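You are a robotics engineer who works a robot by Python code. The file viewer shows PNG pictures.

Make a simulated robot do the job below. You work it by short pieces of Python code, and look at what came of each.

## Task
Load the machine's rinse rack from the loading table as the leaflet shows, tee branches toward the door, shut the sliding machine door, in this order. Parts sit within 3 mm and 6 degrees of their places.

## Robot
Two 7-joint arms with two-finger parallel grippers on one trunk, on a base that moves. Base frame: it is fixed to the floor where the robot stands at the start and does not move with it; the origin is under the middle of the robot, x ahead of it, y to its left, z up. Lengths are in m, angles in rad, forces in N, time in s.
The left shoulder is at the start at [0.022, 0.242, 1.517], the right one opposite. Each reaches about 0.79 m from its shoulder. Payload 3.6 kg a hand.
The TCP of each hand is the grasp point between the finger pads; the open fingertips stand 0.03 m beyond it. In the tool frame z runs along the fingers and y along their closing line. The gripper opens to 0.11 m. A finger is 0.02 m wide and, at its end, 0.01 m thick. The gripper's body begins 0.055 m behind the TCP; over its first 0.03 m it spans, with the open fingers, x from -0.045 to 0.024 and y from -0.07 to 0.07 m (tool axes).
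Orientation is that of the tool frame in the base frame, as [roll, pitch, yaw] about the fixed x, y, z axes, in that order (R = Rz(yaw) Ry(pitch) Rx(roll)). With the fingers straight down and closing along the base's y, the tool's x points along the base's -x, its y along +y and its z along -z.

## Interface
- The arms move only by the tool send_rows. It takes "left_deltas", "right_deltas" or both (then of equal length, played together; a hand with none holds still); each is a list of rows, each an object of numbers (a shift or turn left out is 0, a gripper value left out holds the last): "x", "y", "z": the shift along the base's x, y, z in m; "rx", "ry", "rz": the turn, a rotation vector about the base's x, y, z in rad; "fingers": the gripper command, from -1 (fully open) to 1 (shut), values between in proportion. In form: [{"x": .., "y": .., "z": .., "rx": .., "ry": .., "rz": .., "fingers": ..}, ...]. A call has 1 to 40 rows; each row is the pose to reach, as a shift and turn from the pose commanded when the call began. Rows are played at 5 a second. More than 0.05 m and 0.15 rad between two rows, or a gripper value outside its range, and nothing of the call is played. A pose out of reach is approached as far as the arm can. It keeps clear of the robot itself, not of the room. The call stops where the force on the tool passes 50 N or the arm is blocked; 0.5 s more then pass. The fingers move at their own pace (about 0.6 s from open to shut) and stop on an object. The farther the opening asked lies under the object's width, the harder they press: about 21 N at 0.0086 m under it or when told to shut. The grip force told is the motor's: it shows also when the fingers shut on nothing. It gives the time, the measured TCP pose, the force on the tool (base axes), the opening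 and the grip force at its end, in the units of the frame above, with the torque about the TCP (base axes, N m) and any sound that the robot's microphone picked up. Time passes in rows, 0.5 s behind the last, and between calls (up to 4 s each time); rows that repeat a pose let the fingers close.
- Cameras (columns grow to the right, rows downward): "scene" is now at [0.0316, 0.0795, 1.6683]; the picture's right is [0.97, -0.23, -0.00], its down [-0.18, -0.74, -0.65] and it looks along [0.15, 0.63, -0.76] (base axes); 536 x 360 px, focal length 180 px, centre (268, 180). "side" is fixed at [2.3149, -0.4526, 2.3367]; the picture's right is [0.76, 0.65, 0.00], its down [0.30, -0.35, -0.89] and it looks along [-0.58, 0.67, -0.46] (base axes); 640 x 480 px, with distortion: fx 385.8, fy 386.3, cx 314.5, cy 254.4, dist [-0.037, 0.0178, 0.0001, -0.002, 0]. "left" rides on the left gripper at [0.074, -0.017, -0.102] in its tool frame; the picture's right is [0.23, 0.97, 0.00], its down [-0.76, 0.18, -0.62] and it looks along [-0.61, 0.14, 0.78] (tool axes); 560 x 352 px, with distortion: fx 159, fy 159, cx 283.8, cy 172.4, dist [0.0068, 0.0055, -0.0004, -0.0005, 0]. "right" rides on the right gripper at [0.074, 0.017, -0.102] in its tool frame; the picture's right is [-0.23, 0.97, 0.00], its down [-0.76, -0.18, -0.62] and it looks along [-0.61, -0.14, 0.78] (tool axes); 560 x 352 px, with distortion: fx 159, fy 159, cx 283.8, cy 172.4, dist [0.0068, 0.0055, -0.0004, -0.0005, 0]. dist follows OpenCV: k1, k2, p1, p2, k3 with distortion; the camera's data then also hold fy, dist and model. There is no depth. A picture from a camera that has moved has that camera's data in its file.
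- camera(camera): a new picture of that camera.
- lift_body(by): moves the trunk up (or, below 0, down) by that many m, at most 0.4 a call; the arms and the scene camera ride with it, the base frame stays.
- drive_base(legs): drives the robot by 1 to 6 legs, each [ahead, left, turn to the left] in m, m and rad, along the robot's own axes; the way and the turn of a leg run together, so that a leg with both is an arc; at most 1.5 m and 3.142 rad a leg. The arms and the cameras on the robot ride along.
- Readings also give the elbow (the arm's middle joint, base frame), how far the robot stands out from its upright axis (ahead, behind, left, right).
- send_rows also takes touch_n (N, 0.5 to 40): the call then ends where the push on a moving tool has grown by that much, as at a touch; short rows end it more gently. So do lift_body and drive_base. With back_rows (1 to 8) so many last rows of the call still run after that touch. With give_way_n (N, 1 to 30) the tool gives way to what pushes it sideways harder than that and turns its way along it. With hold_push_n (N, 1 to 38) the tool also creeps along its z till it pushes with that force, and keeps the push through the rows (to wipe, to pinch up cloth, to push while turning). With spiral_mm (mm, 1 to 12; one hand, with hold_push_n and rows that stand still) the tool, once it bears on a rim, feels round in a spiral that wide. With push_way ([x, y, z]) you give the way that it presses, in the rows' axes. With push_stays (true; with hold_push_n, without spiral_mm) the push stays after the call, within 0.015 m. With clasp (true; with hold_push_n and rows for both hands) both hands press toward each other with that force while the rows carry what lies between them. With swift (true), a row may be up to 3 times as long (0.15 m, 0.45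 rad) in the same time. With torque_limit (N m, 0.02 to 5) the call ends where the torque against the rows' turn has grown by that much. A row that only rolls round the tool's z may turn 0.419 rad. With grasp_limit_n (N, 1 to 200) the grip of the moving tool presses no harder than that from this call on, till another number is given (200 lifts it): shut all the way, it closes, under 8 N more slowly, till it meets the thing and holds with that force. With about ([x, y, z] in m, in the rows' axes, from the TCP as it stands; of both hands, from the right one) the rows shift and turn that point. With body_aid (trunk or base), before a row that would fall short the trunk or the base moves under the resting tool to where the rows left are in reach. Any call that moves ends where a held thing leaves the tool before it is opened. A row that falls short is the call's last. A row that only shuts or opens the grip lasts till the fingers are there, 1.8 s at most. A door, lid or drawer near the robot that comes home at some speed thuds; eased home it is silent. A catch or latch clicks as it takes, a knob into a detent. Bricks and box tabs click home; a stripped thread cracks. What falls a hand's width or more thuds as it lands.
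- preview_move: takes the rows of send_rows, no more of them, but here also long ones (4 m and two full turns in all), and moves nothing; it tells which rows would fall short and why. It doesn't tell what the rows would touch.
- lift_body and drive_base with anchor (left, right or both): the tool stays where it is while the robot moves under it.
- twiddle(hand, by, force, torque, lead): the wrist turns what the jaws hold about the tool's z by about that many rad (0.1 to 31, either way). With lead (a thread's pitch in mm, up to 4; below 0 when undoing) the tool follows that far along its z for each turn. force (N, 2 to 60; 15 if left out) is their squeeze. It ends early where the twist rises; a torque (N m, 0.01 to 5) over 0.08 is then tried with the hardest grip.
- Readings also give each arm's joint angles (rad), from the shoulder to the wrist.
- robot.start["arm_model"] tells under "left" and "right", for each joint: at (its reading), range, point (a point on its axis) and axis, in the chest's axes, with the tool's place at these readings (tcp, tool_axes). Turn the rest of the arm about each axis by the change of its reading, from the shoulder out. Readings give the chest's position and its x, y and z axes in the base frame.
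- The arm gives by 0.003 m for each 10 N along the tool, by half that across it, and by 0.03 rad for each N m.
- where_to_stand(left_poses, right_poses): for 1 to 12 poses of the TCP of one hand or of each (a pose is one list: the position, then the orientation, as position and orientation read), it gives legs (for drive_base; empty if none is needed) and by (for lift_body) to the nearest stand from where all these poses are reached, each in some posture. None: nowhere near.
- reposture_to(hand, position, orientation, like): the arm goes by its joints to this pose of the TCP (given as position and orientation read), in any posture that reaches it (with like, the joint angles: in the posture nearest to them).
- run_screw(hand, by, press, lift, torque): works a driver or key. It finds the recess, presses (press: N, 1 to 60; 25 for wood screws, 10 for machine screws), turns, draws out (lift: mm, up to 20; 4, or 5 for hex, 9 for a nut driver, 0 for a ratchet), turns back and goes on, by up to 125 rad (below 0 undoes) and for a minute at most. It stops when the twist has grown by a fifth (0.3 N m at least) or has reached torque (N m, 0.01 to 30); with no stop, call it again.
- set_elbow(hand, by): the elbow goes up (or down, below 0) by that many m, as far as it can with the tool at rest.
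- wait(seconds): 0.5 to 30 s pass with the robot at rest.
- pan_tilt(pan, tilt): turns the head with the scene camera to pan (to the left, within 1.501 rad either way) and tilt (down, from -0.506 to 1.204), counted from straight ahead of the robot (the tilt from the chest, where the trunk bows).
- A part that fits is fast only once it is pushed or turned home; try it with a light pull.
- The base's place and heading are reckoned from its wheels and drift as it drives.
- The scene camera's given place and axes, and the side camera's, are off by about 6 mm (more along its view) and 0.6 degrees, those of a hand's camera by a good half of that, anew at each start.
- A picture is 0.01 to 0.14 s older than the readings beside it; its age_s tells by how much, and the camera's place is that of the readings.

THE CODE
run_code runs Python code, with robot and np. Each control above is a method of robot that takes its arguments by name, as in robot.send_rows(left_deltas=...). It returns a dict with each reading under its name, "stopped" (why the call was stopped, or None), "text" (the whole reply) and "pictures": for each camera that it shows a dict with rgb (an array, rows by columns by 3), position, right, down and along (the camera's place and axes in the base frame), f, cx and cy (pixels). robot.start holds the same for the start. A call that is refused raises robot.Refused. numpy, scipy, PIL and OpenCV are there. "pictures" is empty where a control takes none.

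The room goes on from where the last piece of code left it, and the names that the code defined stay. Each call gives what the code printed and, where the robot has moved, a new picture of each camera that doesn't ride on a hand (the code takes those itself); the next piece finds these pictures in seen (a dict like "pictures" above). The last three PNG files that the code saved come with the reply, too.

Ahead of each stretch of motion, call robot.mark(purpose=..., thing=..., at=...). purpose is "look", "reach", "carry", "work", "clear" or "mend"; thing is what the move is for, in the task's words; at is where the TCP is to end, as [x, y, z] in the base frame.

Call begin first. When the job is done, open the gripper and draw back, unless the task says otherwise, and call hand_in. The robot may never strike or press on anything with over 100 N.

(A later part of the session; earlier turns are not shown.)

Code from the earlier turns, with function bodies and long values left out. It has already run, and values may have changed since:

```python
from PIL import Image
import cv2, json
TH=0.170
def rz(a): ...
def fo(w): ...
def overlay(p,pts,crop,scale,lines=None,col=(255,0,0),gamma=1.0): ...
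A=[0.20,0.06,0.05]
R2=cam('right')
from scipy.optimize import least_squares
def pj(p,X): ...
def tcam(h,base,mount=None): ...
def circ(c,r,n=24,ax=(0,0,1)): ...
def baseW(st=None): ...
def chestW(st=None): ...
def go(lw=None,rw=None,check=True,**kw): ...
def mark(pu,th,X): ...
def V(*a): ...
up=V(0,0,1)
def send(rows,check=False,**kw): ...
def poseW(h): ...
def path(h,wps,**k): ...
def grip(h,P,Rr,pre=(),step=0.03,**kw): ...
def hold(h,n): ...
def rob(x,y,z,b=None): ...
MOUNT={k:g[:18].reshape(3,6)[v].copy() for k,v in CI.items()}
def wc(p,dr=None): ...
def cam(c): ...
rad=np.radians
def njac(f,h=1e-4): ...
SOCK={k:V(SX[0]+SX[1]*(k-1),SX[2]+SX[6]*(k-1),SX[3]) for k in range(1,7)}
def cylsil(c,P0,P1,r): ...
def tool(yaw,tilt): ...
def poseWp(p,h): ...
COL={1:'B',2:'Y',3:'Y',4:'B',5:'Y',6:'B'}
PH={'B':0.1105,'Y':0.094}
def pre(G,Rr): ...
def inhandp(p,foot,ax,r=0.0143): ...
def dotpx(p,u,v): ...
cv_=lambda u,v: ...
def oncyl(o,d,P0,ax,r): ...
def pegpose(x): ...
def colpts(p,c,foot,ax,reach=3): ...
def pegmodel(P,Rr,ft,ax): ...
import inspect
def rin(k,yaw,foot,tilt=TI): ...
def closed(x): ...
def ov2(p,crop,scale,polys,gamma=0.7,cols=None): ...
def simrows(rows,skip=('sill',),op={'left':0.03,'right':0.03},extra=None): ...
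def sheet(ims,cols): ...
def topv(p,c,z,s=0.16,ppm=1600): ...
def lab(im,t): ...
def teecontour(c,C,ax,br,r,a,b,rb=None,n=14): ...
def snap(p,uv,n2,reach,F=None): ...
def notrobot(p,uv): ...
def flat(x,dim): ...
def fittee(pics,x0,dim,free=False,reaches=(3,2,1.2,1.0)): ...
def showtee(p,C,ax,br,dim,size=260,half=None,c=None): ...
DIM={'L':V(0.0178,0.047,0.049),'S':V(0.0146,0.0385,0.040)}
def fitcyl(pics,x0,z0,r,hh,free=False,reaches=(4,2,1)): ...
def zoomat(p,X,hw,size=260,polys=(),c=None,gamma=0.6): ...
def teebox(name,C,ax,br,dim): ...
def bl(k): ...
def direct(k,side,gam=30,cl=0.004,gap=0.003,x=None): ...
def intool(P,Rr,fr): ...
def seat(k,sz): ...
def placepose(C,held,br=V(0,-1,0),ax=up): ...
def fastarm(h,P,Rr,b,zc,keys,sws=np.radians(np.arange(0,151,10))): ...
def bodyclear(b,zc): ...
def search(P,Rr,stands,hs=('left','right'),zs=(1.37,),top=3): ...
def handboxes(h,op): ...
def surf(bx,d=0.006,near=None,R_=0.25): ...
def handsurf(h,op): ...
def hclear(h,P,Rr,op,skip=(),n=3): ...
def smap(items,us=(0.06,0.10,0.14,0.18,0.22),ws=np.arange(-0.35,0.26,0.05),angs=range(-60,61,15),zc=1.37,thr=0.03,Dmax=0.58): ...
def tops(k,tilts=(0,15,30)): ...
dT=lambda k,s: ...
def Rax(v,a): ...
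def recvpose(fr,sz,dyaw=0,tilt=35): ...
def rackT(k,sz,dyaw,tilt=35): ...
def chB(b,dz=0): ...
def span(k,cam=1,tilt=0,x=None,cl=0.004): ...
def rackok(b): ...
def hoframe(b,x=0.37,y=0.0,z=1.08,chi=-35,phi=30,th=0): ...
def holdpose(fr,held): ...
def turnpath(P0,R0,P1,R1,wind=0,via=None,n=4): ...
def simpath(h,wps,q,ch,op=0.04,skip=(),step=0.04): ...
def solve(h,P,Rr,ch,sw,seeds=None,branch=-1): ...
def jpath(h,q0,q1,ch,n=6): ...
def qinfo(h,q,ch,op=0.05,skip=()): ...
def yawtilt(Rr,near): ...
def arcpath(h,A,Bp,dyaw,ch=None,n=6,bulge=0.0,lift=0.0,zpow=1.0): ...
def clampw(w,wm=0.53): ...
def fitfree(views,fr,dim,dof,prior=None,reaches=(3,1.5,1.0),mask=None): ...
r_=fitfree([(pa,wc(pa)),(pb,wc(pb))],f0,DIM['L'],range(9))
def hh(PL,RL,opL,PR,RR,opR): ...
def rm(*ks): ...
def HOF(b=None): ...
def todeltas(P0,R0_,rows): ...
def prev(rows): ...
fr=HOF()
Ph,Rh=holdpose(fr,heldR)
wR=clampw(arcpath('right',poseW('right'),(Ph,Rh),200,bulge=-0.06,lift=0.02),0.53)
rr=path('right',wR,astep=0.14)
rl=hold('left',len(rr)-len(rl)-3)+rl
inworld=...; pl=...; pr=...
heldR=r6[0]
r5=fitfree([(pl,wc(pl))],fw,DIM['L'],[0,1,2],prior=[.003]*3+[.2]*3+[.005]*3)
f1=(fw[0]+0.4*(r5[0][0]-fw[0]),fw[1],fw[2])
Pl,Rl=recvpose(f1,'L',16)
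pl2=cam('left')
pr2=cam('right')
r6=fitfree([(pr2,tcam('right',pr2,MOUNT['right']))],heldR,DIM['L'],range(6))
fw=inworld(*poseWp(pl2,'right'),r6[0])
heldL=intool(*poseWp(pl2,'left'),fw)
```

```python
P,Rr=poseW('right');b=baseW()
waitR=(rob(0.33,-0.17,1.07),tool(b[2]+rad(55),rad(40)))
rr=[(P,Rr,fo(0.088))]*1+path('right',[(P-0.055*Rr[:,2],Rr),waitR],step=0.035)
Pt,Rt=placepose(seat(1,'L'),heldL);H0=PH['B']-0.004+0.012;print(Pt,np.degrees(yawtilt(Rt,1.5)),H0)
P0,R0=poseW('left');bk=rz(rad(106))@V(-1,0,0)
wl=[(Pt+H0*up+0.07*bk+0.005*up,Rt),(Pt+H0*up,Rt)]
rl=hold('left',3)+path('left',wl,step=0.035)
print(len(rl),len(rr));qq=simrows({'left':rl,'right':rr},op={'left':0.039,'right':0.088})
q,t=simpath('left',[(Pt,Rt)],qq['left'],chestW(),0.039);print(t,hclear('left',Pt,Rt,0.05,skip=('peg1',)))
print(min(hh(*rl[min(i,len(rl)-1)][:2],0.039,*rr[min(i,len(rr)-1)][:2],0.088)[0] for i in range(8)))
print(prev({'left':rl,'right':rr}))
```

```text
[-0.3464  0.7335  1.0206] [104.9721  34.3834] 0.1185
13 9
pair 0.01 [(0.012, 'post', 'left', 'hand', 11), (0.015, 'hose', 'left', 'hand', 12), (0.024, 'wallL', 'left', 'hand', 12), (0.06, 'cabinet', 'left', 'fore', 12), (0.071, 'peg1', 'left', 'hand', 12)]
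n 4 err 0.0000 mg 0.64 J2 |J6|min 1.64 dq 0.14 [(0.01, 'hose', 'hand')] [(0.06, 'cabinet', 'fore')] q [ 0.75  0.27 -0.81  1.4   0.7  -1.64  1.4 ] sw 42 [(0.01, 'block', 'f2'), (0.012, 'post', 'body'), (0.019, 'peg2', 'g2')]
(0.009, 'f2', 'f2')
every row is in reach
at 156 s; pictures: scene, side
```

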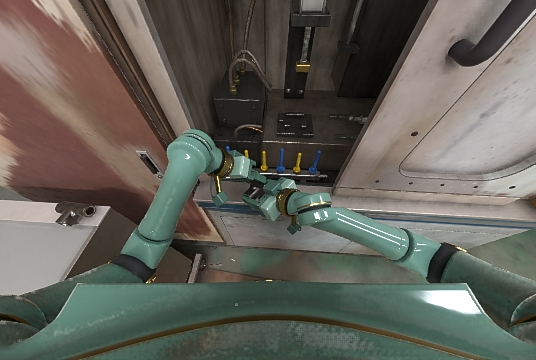

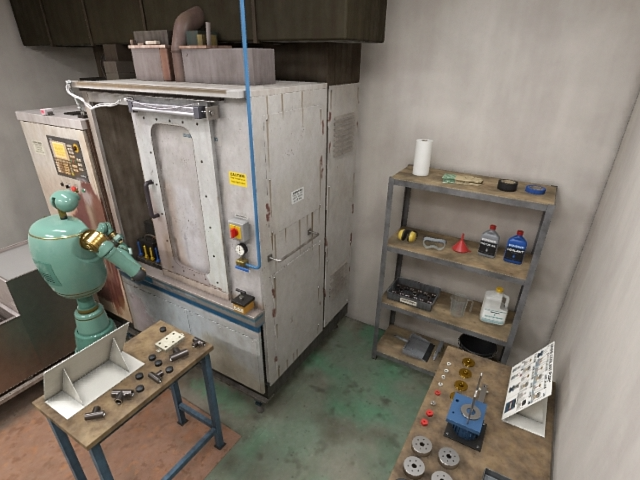

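```python
wl=[(Pt+H0*up+0.07*bk+V(0.02,0,0.005),Rt),(Pt+H0*up,Rt)]
rl=hold('left',3)+path('left',wl,step=0.03)
mark('carry','large tee',Pt)
send({'left':rl,'right':rr},check=True)
p1=cam('left');c1=cam('scene');ct=tcam('left',p1,MOUNT['left'])
r7=fitfree([(p1,ct)],heldL,DIM['L'],range(6),prior=[.003]*3+[.06]*3+[.005]*3);print(r7)
fw=inworld(*poseWp(p1,'left'),r7[0]);print(fw,fw[0]-seat(1,'L'))
c=wc(p1)
def pegpolys(c,ks,d=np.zeros(3)): return [cylsil(c,SOCK[k]+d,SOCK[k]+d+0.003*up,0.0142 if COL[k]=='Y' else 0.0171) for k in ks]+[cylsil(c,SOCK[k]+d+0.03*up,SOCK[k]+d+PH[COL[k]]*up,0.006) for k in ks]
Image.fromarray(ov2(c,(130,0,430,210),4,pegpolys(c,(1,2,3),V(-0.001,0.001,0)))).save('a.png')
Image.fromarray(sheet([showtee(p1,*r7[0],DIM['L'],size=600,half=90,c=ct),showtee(c1,*fw,DIM['L'],size=600,half=35)],2)).save('b.png')
```

```text
left [-0.3459  0.734   1.1422] F [ 0.8 -0.2 -4.9] T [ 0.01 -0.    0.03] open 0.0384 20.9 q [ 0.85  0.22 -0.64  1.58  0.94 -2.08  1.48] elb [-0.466  0.413  1.172]
right [-0.0093  0.5032  1.0683] F [-0.1  0.4 -0.7] T [ 0.01 -0.   -0.01] open 0.0874 0.1 q [ 0.56  1.16 -1.07  2.39  1.06 -0.96  0.5 ] elb [0.351 0.317 1.249]
base [-0.1526  0.1598  1.6442] chest z 1.3695 t 159.6
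((array([0.0182, 0.0005, 0.0388]), array([-0.6002, -0.0026, -0.7998]), array([ 0.7777,  0.2318, -0.5844])), array([0.0183, 0.047 , 0.0497]), array([-0.0011,  0.0002, -0.001 ,  0.0273,  0.01  , -0.0425,  0.    ,  0.    ,  0.    ]), 0.18, 113)
(array([-0.348 ,  0.7404,  1.0999]), array([-0.0132,  0.0449,  0.9989]), array([ 0.026 , -0.9986,  0.0452])) [-0.0003  0.0002  0.1205]
at 160 s; pictures: scene, side, a.png, b.png
```

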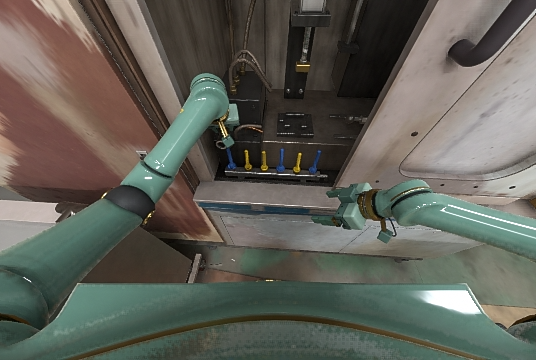

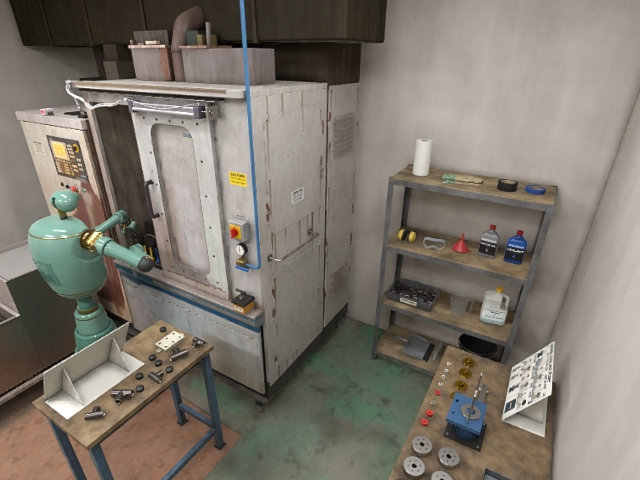

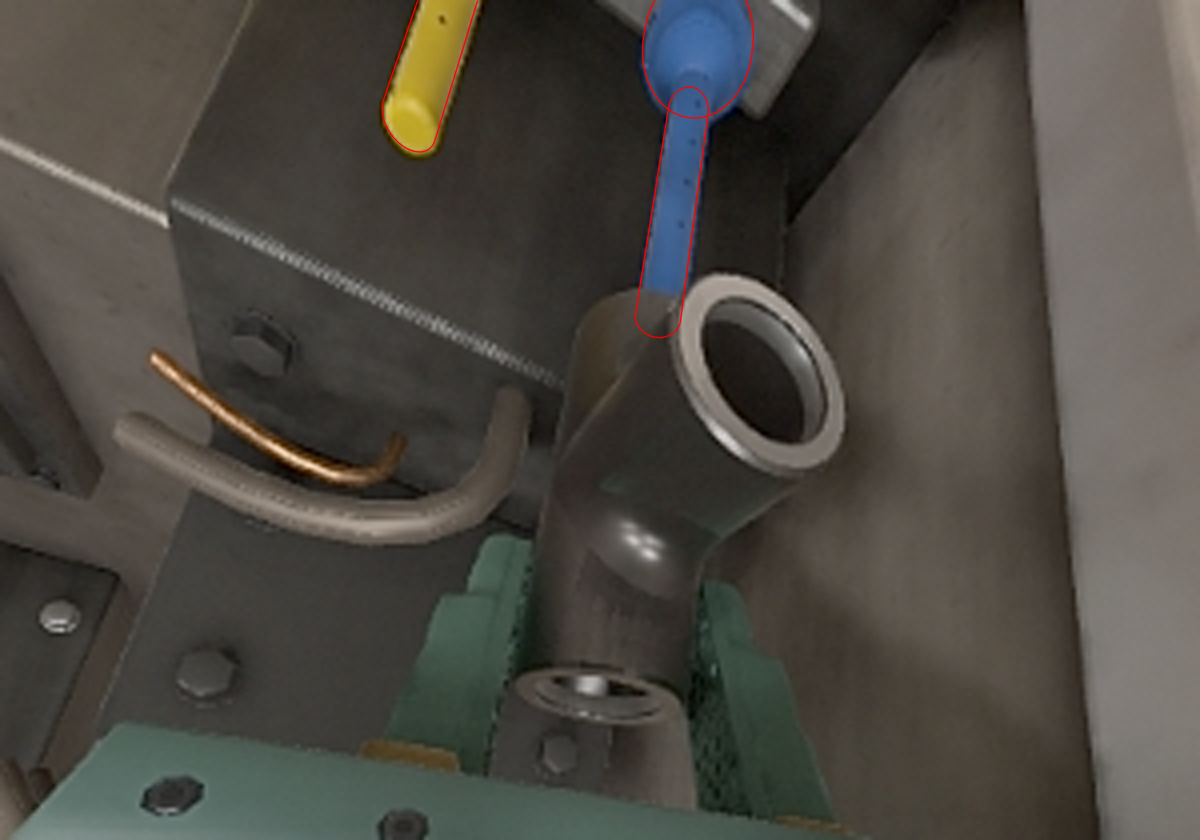

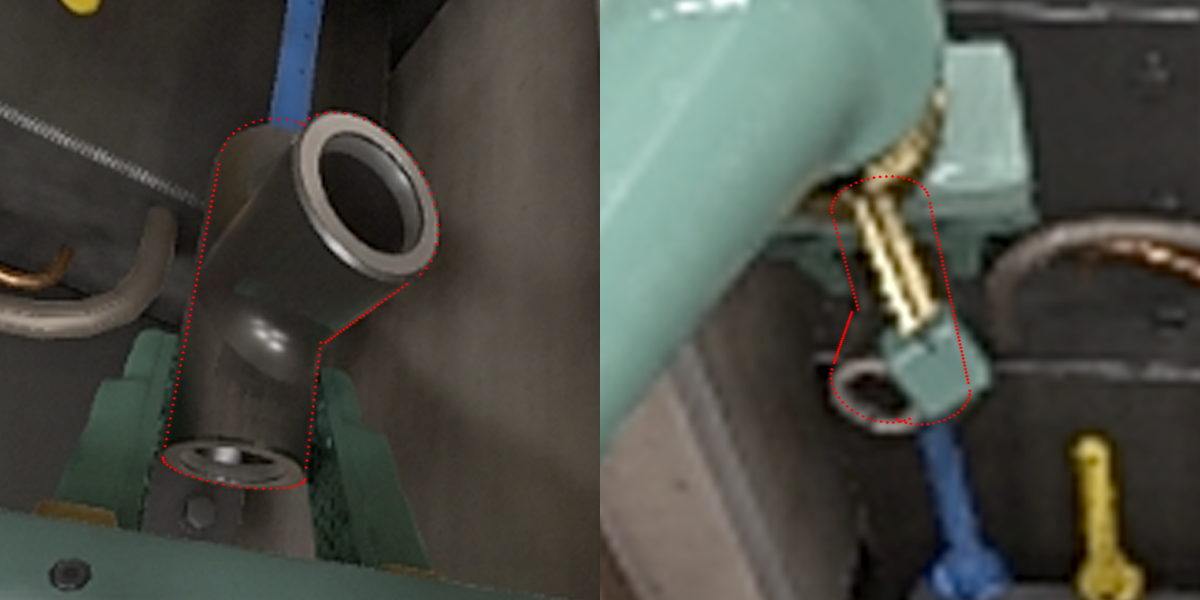

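```python
def meanheld(a,b,t=0.5):
    c=(1-t)*a[0]+t*b[0];x=(1-t)*a[1]+t*b[1];x/=np.linalg.norm(x);y=(1-t)*a[2]+t*b[2];y-=x*(x@y);return c,x,y/np.linalg.norm(y)
heldL=meanheld(heldL,r7[0],0.55)
dS=V(-0.001,0.001,0)
Pt,Rt=placepose(seat(1,'L')+dS,heldL);print(Pt,np.degrees(yawtilt(Rt,1.5)))
mark('carry','large tee',Pt)
go(lw=[(Pt+0.105*up,Rt),(Pt+0.02*up,Rt)],step=0.025)
p2=cam('left');r8=fitfree([(p2,ct)],heldL,DIM['L'],range(6),prior=[.003]*3+[.06]*3+[.005]*3);print(r8)
fw=inworld(*poseWp(p2,'left'),heldL);print(fw,fw[0]-seat(1,'L'))
Image.fromarray(ov2(wc(p2),(130,0,430,210),4,pegpolys(wc(p2),(1,2,3),dS))).save('a.png')
```

```text
[-0.3468  0.7336  1.021 ] [104.1114  35.7607]
left [-0.3452  0.7329  1.0425] F [-1.1 -0.  -4.6] T [0.   0.03 0.02] open 0.0384 21.0 q [ 0.75  0.28 -0.78  1.45  0.7  -1.68  1.39] elb [-0.478  0.388  1.149]
right [-0.0093  0.5032  1.0683] F [-0.6 -0.6 -0.2] T [-0.   -0.01  0.01] open 0.0874 0.1 q [ 0.56  1.16 -1.07  2.39  1.06 -0.96  0.5 ] elb [0.357 0.318 1.248]
base [-0.1526  0.1598  1.6442] chest z 1.3694 t 161.8
((array([ 0.0189, -0.0007,  0.0387]), array([-0.6156,  0.0114, -0.788 ]), array([ 0.7625,  0.2612, -0.5919])), array([0.0183, 0.047 , 0.0497]), array([-0.0009,  0.0003,  0.0009, -0.018 ,  0.023 , -0.0343,  0.    ,  0.    ,  0.    ]), 0.2, 109)
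(array([-0.347 ,  0.7405,  1.0009]), array([-0.0001,  0.0011,  1.    ]), array([ 0.0022, -1.    ,  0.0012])) [0.0006 0.0003 0.0215]
at 162 s; pictures: scene, side, a.png
```

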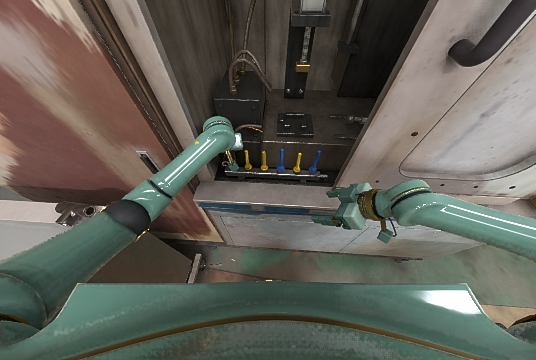

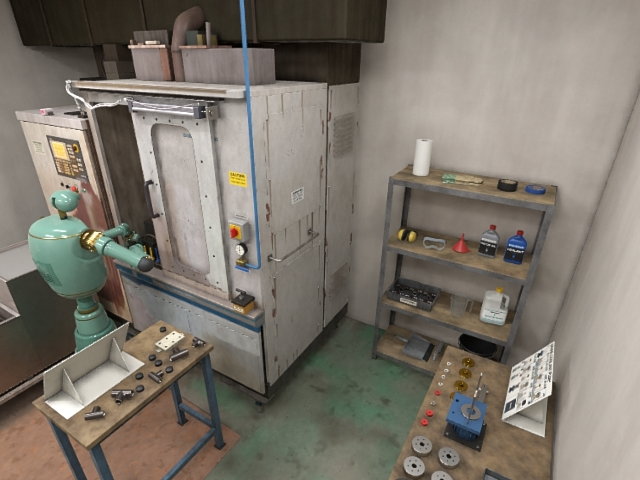

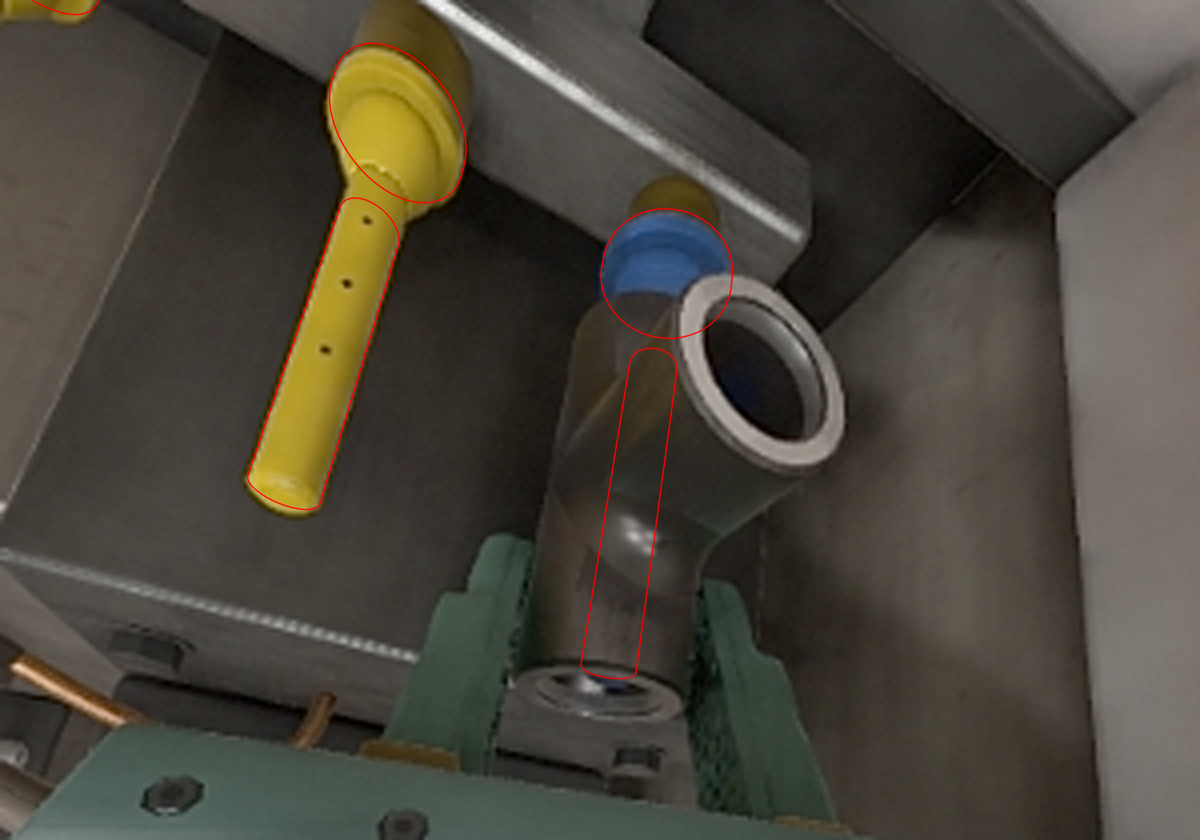

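```python
heldL=meanheld(heldL,r8[0],0.5)
Pt,Rt=placepose(seat(1,'L')+V(-0.001,0.0015,0),heldL)
x=go(lw=[(Pt+0.012*up,Rt),(Pt-0.005*up,Rt)],step=0.006,touch_n=4.0,check=False)
p3=cam('left');r9=fitfree([(p3,ct)],heldL,DIM['L'],range(6),prior=[.003]*3+[.06]*3+[.005]*3);print(r9)
fw=inworld(*poseWp(p3,'left'),heldL);print(fw,fw[0]-seat(1,'L'))
Image.fromarray(ov2(wc(p3),(130,0,430,210),4,pegpolys(wc(p3),(1,2,3),dS))).save('a.png')
```

```text
STOPPED: stopped in row 6 (left hand): the force on the tool changed by as much as was asked; the commanded pose now lies on the row's line, as far along as the tool got
left [-0.3473  0.7328  1.0273] F [ 2.4  0.4 -6.1] T [ 0.04 -0.09 -0.01] open 0.0384 20.4 q [ 0.73  0.28 -0.8   1.44  0.65 -1.62  1.39] elb [-0.478  0.383  1.146]
right [-0.0079  0.5027  1.0717] F [-0.7 -0.1  1.3] T [-0.01  0.    0.03] open 0.0874 0.0 q [ 0.56  1.17 -1.07  2.39  1.06 -0.96  0.5 ] elb [0.357 0.316 1.248]
base [-0.1526  0.1598  1.6442] chest z 1.3694 t 163.4
NOTE ["stopped in row 6 (left hand): the force on the tool changed by as much as was asked; the commanded pose now lies on the row's line, as far along as the tool got"]
((array([ 0.0196, -0.0007,  0.036 ]), array([-0.5916,  0.0163, -0.8061]), array([ 0.7789,  0.2699, -0.5662])), array([0.0183, 0.047 , 0.0497]), array([ 0.0013,  0.0023,  0.0009, -0.0181,  0.0086,  0.0132,  0.    ,  0.    ,  0.    ]), 0.23, 107)
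(array([-0.3489,  0.7409,  0.9854]), array([-0.0068, -0.    ,  1.    ]), array([-0.0059, -1.    , -0.0001])) [-0.0013  0.0007  0.006 ]
at 163 s; pictures: scene, side, a.png
```

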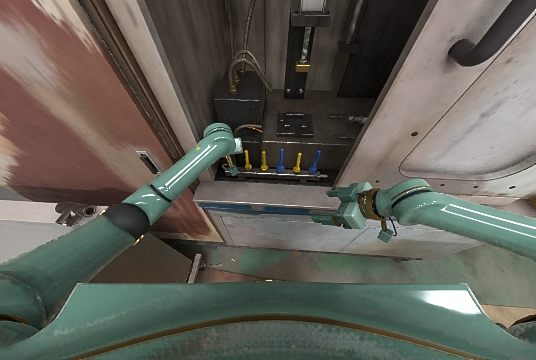

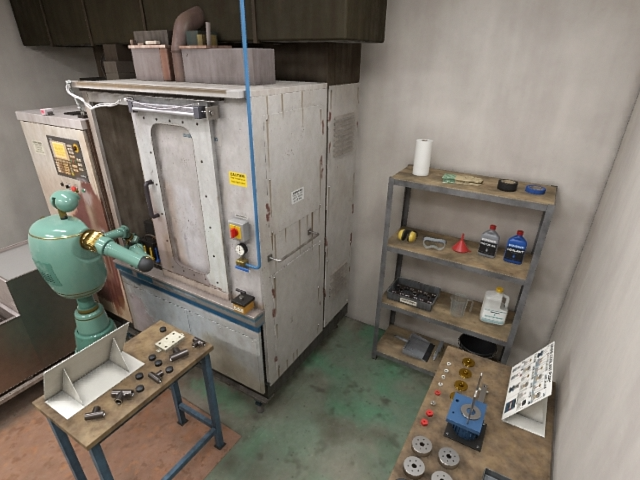

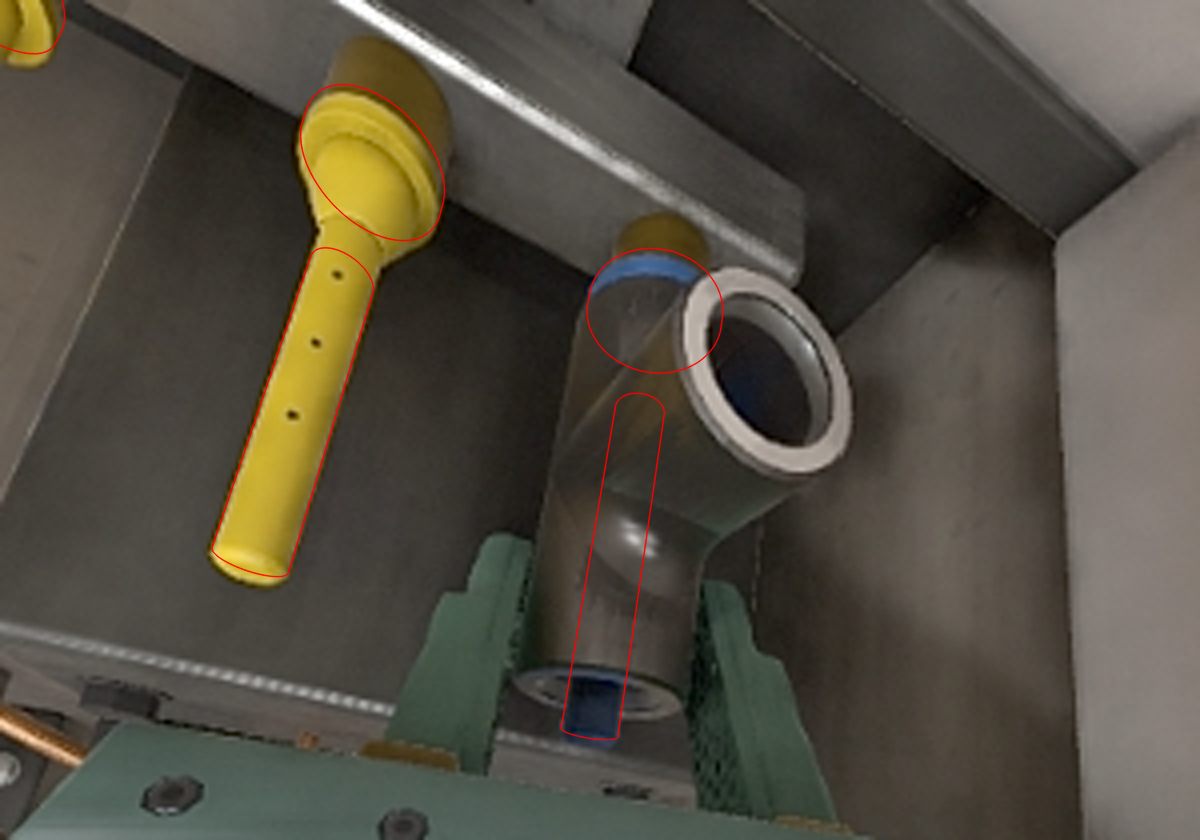

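```python
P,Rr=poseW('left')
x=go(lw=[(P+V(0.001,0.0005,-0.003),Rr),(P+V(0.001,0.0005,-0.011),Rr)],step=0.004,touch_n=6.5,check=False)
p4=cam('left');r9=fitfree([(p4,ct)],r9[0],DIM['L'],range(6),prior=[.003]*3+[.06]*3+[.005]*3);print(r9)
fw=inworld(*poseWp(p4,'left'),heldL);print(fw,fw[0]-seat(1,'L'))
Image.fromarray(ov2(wc(p4),(230,30,360,210),5,[])).save('a.png')
```

```text
STOPPED: stopped in row 4 (left hand): the force on the tool changed by as much as was asked; the commanded pose now lies on the row's line, as far along as the tool got
left [-0.3471  0.7318  1.0261] F [ 0.3 -0.1 -4. ] T [ 0.01  0.02 -0.01] open 0.0384 20.8 q [ 0.72  0.28 -0.8   1.44  0.65 -1.62  1.39] elb [-0.477  0.382  1.145]
right [-0.0104  0.5035  1.0733] F [ 0.1 -0.3 -0.7] T [0.03 0.03 0.  ] open 0.0874 0.1 q [ 0.57  1.17 -1.07  2.4   1.07 -0.96  0.51] elb [0.36  0.316 1.249]
base [-0.1526  0.1598  1.6442] chest z 1.3694 t 164.7
NOTE ["stopped in row 4 (left hand): the force on the tool changed by as much as was asked; the commanded pose now lies on the row's line, as far along as the tool got"]
((array([ 0.0195, -0.0005,  0.0393]), array([-0.5887,  0.0217, -0.8081]), array([ 0.77  ,  0.3192, -0.5524])), array([0.0183, 0.047 , 0.0497]), array([-0.0026, -0.0019, -0.0008, -0.0517,  0.0042,  0.005 ,  0.    ,  0.    ,  0.    ]), 0.25, 116)
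(array([-0.349 ,  0.74  ,  0.9842]), array([-0.0023, -0.0009,  1.    ]), array([-0.0048, -1.    , -0.0009])) [-0.0013 -0.0002  0.0048]
at 165 s; pictures: scene, side, a.png
```

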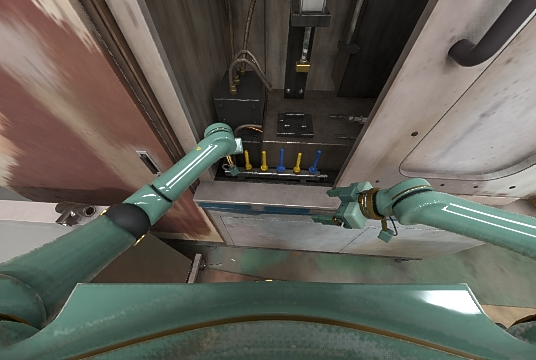

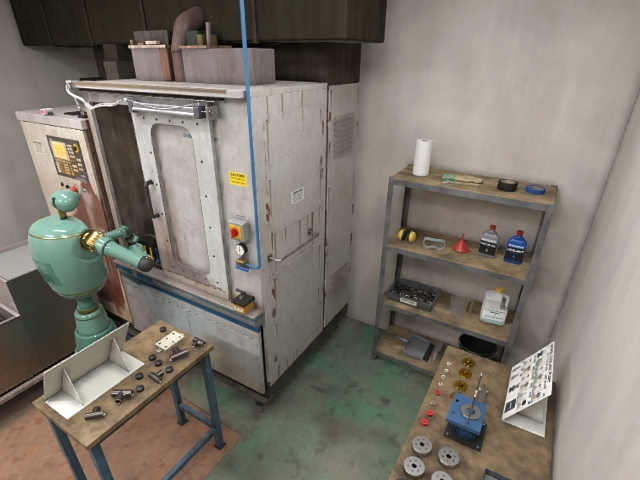

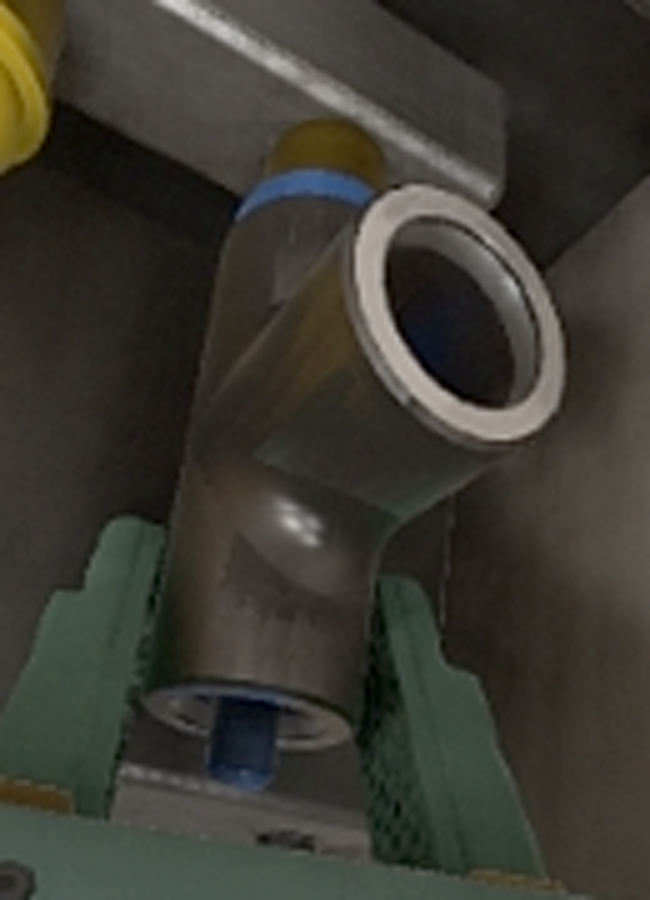

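```python
def rings(c,fr,dim,ri):
    C,ax,br=fr;r,a,b=dim
    return [pj(c,circ(X,rr_,48,d))[0] for X,d in ((C+b*br,br),(C+a*ax,ax),(C-a*ax,ax)) for rr_ in (r,ri)]
c4=wc(p4);d=V(-0.001,0.0025,0)
pol=[pj(c4,circ(SOCK[1]+d+z*up,0.0171,48))[0] for z in (0,0.006)]
im1=ov2(c4,(265,50,320,100),14,pol,gamma=0.6)
polY=[pj(c4,circ(SOCK[2]+d+z*up,r__,48))[0] for z,r__ in ((0,0.0142),(0.005,0.0142),(0.005,0.0105),(0.012,0.0105),(0.022,0.006))]
im2=ov2(c4,(195,15,250,80),11,polY,gamma=0.8)
im3=overlay(c4,None,(195,15,250,80),11,gamma=0.8)
Image.fromarray(sheet([im1,im2,im3],3)).save('a.png')
Image.fromarray(ov2(ct,(245,50,355,195),7,rings(ct,heldL,DIM['L'],0.0135),gamma=0.6) if False else ov2(tcam('left',p4,MOUNT['left']),(245,50,355,195),7,rings(ct,heldL,DIM['L'],0.0135),gamma=0.6)).save('b.png')
print(heldL)
```

```text
(array([ 0.0184, -0.0003,  0.0385]), array([-0.6001,  0.0045, -0.7999]), array([ 0.7747,  0.2526, -0.5798]))
at 165 s; pictures: b.png
```

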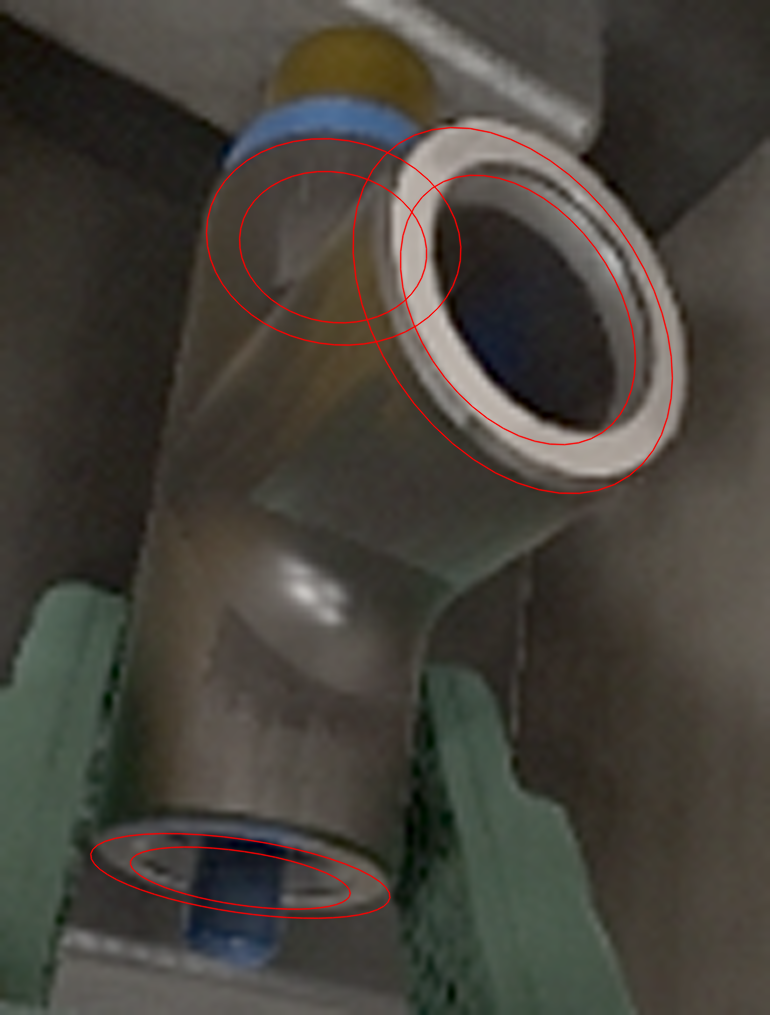

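```python
def ringobs(p,c,X,d,rm_,hw):
    """middle line of a bright ring: picture points and normals"""
    G=cv2.GaussianBlur(p['rgb'].astype(np.float32).mean(2),(0,0),0.5);cc=circ(X,1,41,d)[:-1]-X;rs=np.linspace(rm_-hw,rm_+hw,49)
    uv=np.array([pj(c,X+r_*cc)[0] for r_ in rs]).transpose(1,0,2);S=cv2.remap(G,uv[...,0].astype(np.float32),uv[...,1].astype(np.float32),cv2.INTER_CUBIC);out=[]
    for i in range(len(cc)):
        s=S[i];j=int((s*np.exp(-0.5*((rs-rm_)/(1.5*hw))**2)).argmax());lo=s[:j+1].min();hi=s[j:].min()
        if s[j]-max(lo,hi)<18: continue
        a=j
        while a>0 and s[a]>(s[j]+lo)/2: a-=1
        b_=j
        while b_<48 and s[b_]>(s[j]+hi)/2: b_+=1
        if a==0 or b_==48: continue
        t=uv[(i+1)%len(cc),24]-uv[i-1,24];n2=V(t[1],-t[0])/np.linalg.norm(t);out.append((cc[i],(uv[i,a]+uv[i,b_])/2,n2,rs[b_]-rs[a]))
    return out
RM={'L':0.0153,'S':0.0122}
def fitheld(p,h,held,sz,c=None,verbose=True,free_r=False):
    """tee between the pads: x, z, tilt and yaw are free"""
    c=c or tcam(h,p,MOUNT[h]);dim=DIM[sz];x=V(held[0][0],held[0][2],np.arctan2(-held[1][0],-held[1][2]),np.arcsin(held[2][1]),0,0,RM[sz]);x0=x.copy()
    def frm(x):
        ax=V(-np.sin(x[2]),x[5],-np.cos(x[2]));ax/=np.linalg.norm(ax);e=V(np.cos(x[2]),0,-np.sin(x[2]));return V(x[0],x[4],x[1]),ax,np.cos(x[3])*e+np.sin(x[3])*np.cross(ax,e)*np.sign(np.cross(ax,e)[1])
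    for reach,hw in ((3,0.007),(1.5,0.0055),(1,0.005)):
        C,ax,br=frm(x);M=np.array([ax,br,np.cross(ax,br)]);X,N=teecontour(c,C,ax,br,*dim,n=22);uv=pj(c,X)[0];n2=pj(c,X+0.0005*N)[0]-uv;n2/=np.linalg.norm(n2,axis=1)[:,None]
        q,ok=snap(p,uv,n2,reach);L=(X-C)@M.T;ok&=notrobot(p,uv)&(L[:,1]<dim[2]-0.002);L,q,n2=L[ok],q[ok],n2[ok]
        ro=ringobs(p,c,C+dim[2]*br,br,x[6],hw);E=np.array([o[0] for o in ro])@M.T;rq=np.array([o[1] for o in ro]);rn=np.array([o[2] for o in ro])
        def f(x):
            C,ax,br=frm(x);M=np.array([ax,br,np.cross(ax,br)])
            return np.r_[((pj(c,C+L@M)[0]-q)*n2).sum(1),2*((pj(c,C+dim[2]*br+x[6]*E@M)[0]-rq)*rn).sum(1),(x-x0)/V(.004,.004,.1,.3,.0002,.004,.001 if free_r else 0.0001)]
        s_=least_squares(f,x,jac=njac(f),loss='soft_l1',f_scale=0.4,x_scale=V(.001,.001,.02,.02,.001,.01,.001));x=s_.x
    if verbose: print('held',np.round(x[[0,4,1]],4),'tilt',round(np.degrees(x[2]),1),'yaw',round(np.degrees(x[3]),1),'lean',round(x[5],3),'rm',round(x[6],4),'ring',len(ro),round(np.median([o[3] for o in ro]),4),'res',round(float(np.median(np.abs(s_.fun))),2))
    return frm(x)
hs=[fitheld(p,'left',heldL,'L',free_r=True) for p in (p1,p2,p3,p4)]
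fw=inworld(*poseWp(p4,'left'),hs[-1]);print(fw,fw[0]-seat(1,'L'))
ct4=tcam('left',p4,MOUNT['left'])
Image.fromarray(ov2(ct4,(245,50,355,195),7,rings(ct4,hs[-1],DIM['L'],0.0133),gamma=0.6)).save('b.png')
Image.fromarray(sheet([im1,im2],2)).save('c.png')
```

```text
held [0.0186 0.0001 0.0385] tilt 35.3 yaw 15.5 lean 0.0 rm 0.0153 ring 39 0.0042 res 0.23
held [ 0.0183 -0.0005  0.0392] tilt 34.0 yaw 16.9 lean 0.009 rm 0.0154 ring 39 0.0042 res 0.28
held [ 0.0202 -0.0004  0.0381] tilt 36.9 yaw 17.0 lean 0.015 rm 0.0155 ring 40 0.0044 res 0.27
held [ 0.0202 -0.0004  0.0384] tilt 36.9 yaw 17.1 lean 0.016 rm 0.0155 ring 40 0.0043 res 0.29
(array([-0.3486,  0.7386,  0.9833]), array([-0.0133, -0.0036,  0.9999]), array([-0.0475, -0.9989, -0.0042])) [-0.0009 -0.0016  0.0039]
at 165 s; pictures: b.png, c.png
```

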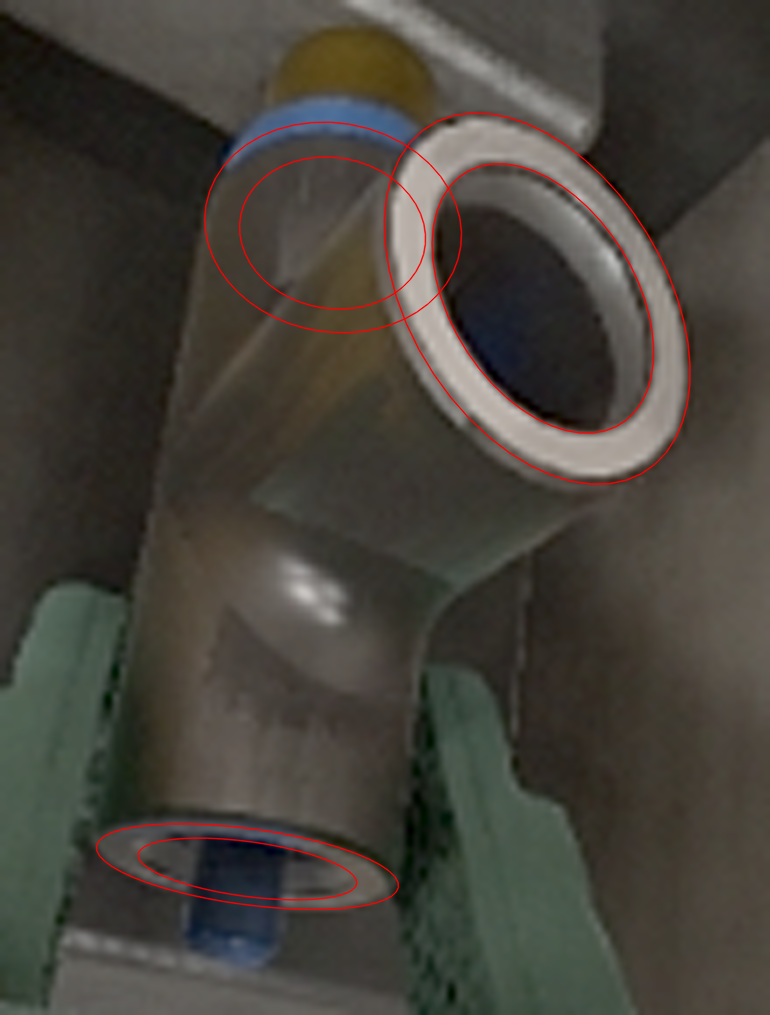

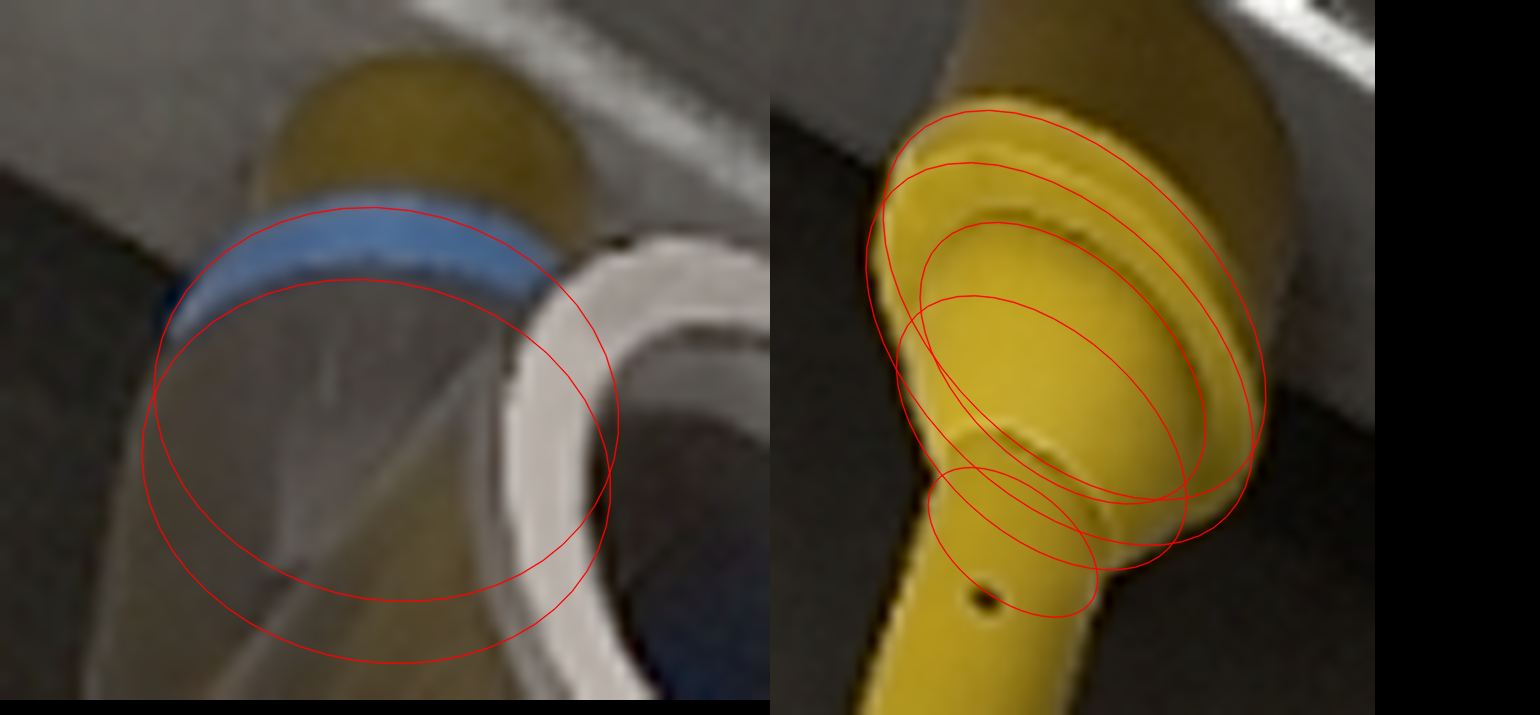

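```python
P,Rr=poseW('left');A=fw[0];Rz_=rz(0.052);P2=A+Rz_@(P-A)+V(0,0.0008,-0.002);R2=Rz_@Rr
mark('work','large tee',P2)
send({'left':[((P+P2)/2,rz(0.026)@Rr,None),(P2,R2,None),(P2,R2,fo(0.052))]})
p5=cam('left');ct5=tcam('left',p5,MOUNT['left'])
fw=inworld(*poseWp(p5,'left'),hs[-1]);r_=fitheld(p5,'left',hs[-1],'L');fw=inworld(*poseWp(p5,'left'),r_);print(fw,fw[0]-seat(1,'L'))
Image.fromarray(ov2(ct5,(235,50,365,195),7,[],gamma=0.6)).save('b.png')
```

```text
Traceback (most recent call last):
  File "code125", line 1, in <module>
    P,Rr=poseW('left');A=fw[0];Rz_=rz(0.052);P2=A+Rz_@(P-A)+V(0,0.0008,-0.002);R2=Rz_@Rr
         ~~~~~^^^^^^^^
  File "code21", line 11, in poseW
    P,Rr=pose(h);return W(P),WR(Rr)
                        ~^^^
  File "code20", line 14, in W
    def W(X): return toM(X)@rz(DR[2]).T+np.r_[DR[:2],0]
                     ~~~^^^
  File "code5", line 4, in toM
    def toM(X): return np.array(X)@RM
                       ~~~~~~~~~~~^~~
ValueError: matmul: Input operand 1 does not have enough dimensions (has 0, gufunc core with signature (n?,k),(k,m?)->(n?,m?) requires 1)
at 165 s; pictures: none, as the robot has not moved
```

```python
RMID=RM;RM=rz(TH)
src=inspect.getsource(fitheld).replace('RM[sz]','RMID[sz]');exec(src)
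import types
def gnames(f):
    out=set();st=[f.__code__]
    while st:
        c_=st.pop();out|=set(c_.co_names);st+=[x for x in c_.co_consts if isinstance(x,types.CodeType)]
    return out
used={}
for n,f in list(globals().items()):
    if isinstance(f,types.FunctionType) and f.__code__.co_filename.startswith('code') and int(f.__code__.co_filename[4:])<82:
        for g in gnames(f):
            if g in globals() and not isinstance(globals()[g],types.ModuleType):
                v=globals()[g]
                if isinstance(v,types.FunctionType) and v.__code__.co_filename.startswith('code') and int(v.__code__.co_filename[4:])<82: continue
                used.setdefault(g,[]).append(n)
for g,v in used.items(): print(g,type(globals()[g]).__name__,v[:4])
print(poseW('left')[0])
```

```text
T ndarray ['ray', 'proj', 'frM', 'fk']
solve function ['tri', 'iks']
RM ndarray ['toM', 'frM', 'csw']
S0 dict ['s2', 's3', 's4']
C1 dict ['c3', 'adopt']
AM dict ['fk']
Rot type ['fk', 'pose', 'chest', 'rz']
ST dict ['upd', 'pose', 'chest', 'Q']
RD ndarray ['down', 'tool']
LIM ndarray ['ik', 'sim', 'iks', 'evalpose']
r_ tuple ['ik', 'mkrows', 'blob', 'adj']
Slerp type ['mkrows']
PchipInterpolator type ['mkrows']
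robot Robot ['both', 'mark', 'send', 'drive']
todeltas function ['both', 'send']
DR ndarray ['cam', 'W', 'B', 'WR']
L1 dict ['l1']
R1 dict ['r1']
TH float ['baseM', 'WR', 'BR', 'baseW']
c_ list ['pj', 'handpts', 'polyrad', 'polydist']
NOM dict ['tcam', 'rawcam', '_cam']
SCR dict ['BA', 'BA2']
spsolve function ['BA', 'BA2']
R0 ndarray ['BA', 'BA2', 'adopt']
coo_matrix ABCMeta ['BA', 'BA2']
CI dict ['BA', 'BA2', 'adopt']
csr_matrix ABCMeta ['BA', 'BA2']
diags function ['BA', 'BA2']
L0 dict ['BA', 'BA2', 'adopt']
FOBS list ['BA', 'BA2']
MOUNT dict ['cal', 'wc', 'collar', 'BA2']
items list ['clear', 'send', '_cam', 'adopt']
ENV dict ['clear', 'setpeg']
BODY ndarray ['bodypts']
PIC list ['_cam', 'adopt']
L6 dict ['l6', 'lb']
C6 dict ['c6', 'z6', 'cb']
C0 dict ['c0', 'z0', 'adopt']
R6 dict ['rb']
least_squares function ['armq', 'locate', 'sockfix', 'collar']
x dict ['armq', 'locate', 'sockfix', 'collar']
I3 ndarray ['locpts', 'BA2']
CH tuple ['swing']
SOCK dict ['insim', 'inpath', 'sockfix', 'fitrack']
rad ufunc ['insim', 'inpath', 'rackpose']
up ndarray ['insim', 'inpath', 'insert', 'sil']
AX dict ['matchlm']
LM list ['matchlm', 'BA2', 'adopt']
L7 dict ['l7']
C7 dict ['c7']
pics list ['csw']
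csB list ['csw']
map_coordinates function ['edgepts', 'edge2']
SX ndarray ['sockfix', 'fitrack', 'sockfix3']
pl dict ['pi']
PEGW dict ['peglines']
sph function ['BA2']
spv function ['BA2']
gB NoneType ['BA2']
pR_ dict ['e3']
pb dict ['e3']
pL2 dict ['l2']
pS list ['q0_', 'q1_', 'q2_']
pl_ dict ['q3_']
pr_ dict ['q4_']
PH dict ['setpeg']
COL dict ['setpeg']
axL ndarray ['pegpose']
footL0 ndarray ['pegpose']
[-0.3473  0.7328  1.0259]
at 165 s; pictures: none, as the robot has not moved
```

```python
P,Rr=poseW('left');fw=inworld(P,Rr,hs[-1]);print(fw);A=fw[0];Rz_=rz(0.052);P2=A+Rz_@(P-A)+V(0,0.0006,-0.002);R2_=Rz_@Rr
mark('work','large tee',P2)
send({'left':[((P+P2)/2,rz(0.026)@Rr,None),(P2,R2_,None),(P2,R2_,None),(P2,R2_,fo(0.052))]})
p5=cam('left');ct5=tcam('left',p5,MOUNT['left'])
r_=fitheld(p5,'left',hs[-1],'L');fw=inworld(*poseWp(p5,'left'),r_);print(fw,fw[0]-seat(1,'L'))
Image.fromarray(ov2(ct5,(235,50,365,195),7,[],gamma=0.6)).save('b.png')
```

```text
(array([-0.3487,  0.7396,  0.9831]), array([-0.0138, -0.003 ,  0.9999]), array([-0.0474, -0.9989, -0.0036]))
left [-0.3466  0.734   1.0262] F [-0.7  0.  -1. ] T [-0.   -0.02 -0.02] open 0.0522 0.0 q [ 0.72  0.25 -0.79  1.41  0.61 -1.65  1.44] elb [-0.472  0.383  1.142]
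right [-0.0103  0.5032  1.0732] F [0.1 0.2 0.3] T [0.01 0.01 0.01] open 0.0874 0.1 q [ 0.57  1.17 -1.07  2.4   1.07 -0.96  0.51] elb [0.36  0.316 1.249]
base [-0.1526  0.1598  1.6442] chest z 1.3694 t 166.4
held [ 0.0208 -0.001   0.0371] tilt 37.8 yaw 17.3 lean 0.004 rm 0.0153 ring 41 0.0042 res 0.27
(array([-0.3477,  0.7397,  0.984 ]), array([-0.0015,  0.0122,  0.9999]), array([ 0.0059, -0.9999,  0.0122])) [-0.     -0.0005  0.0046]
at 166 s; pictures: scene, side, b.png
```

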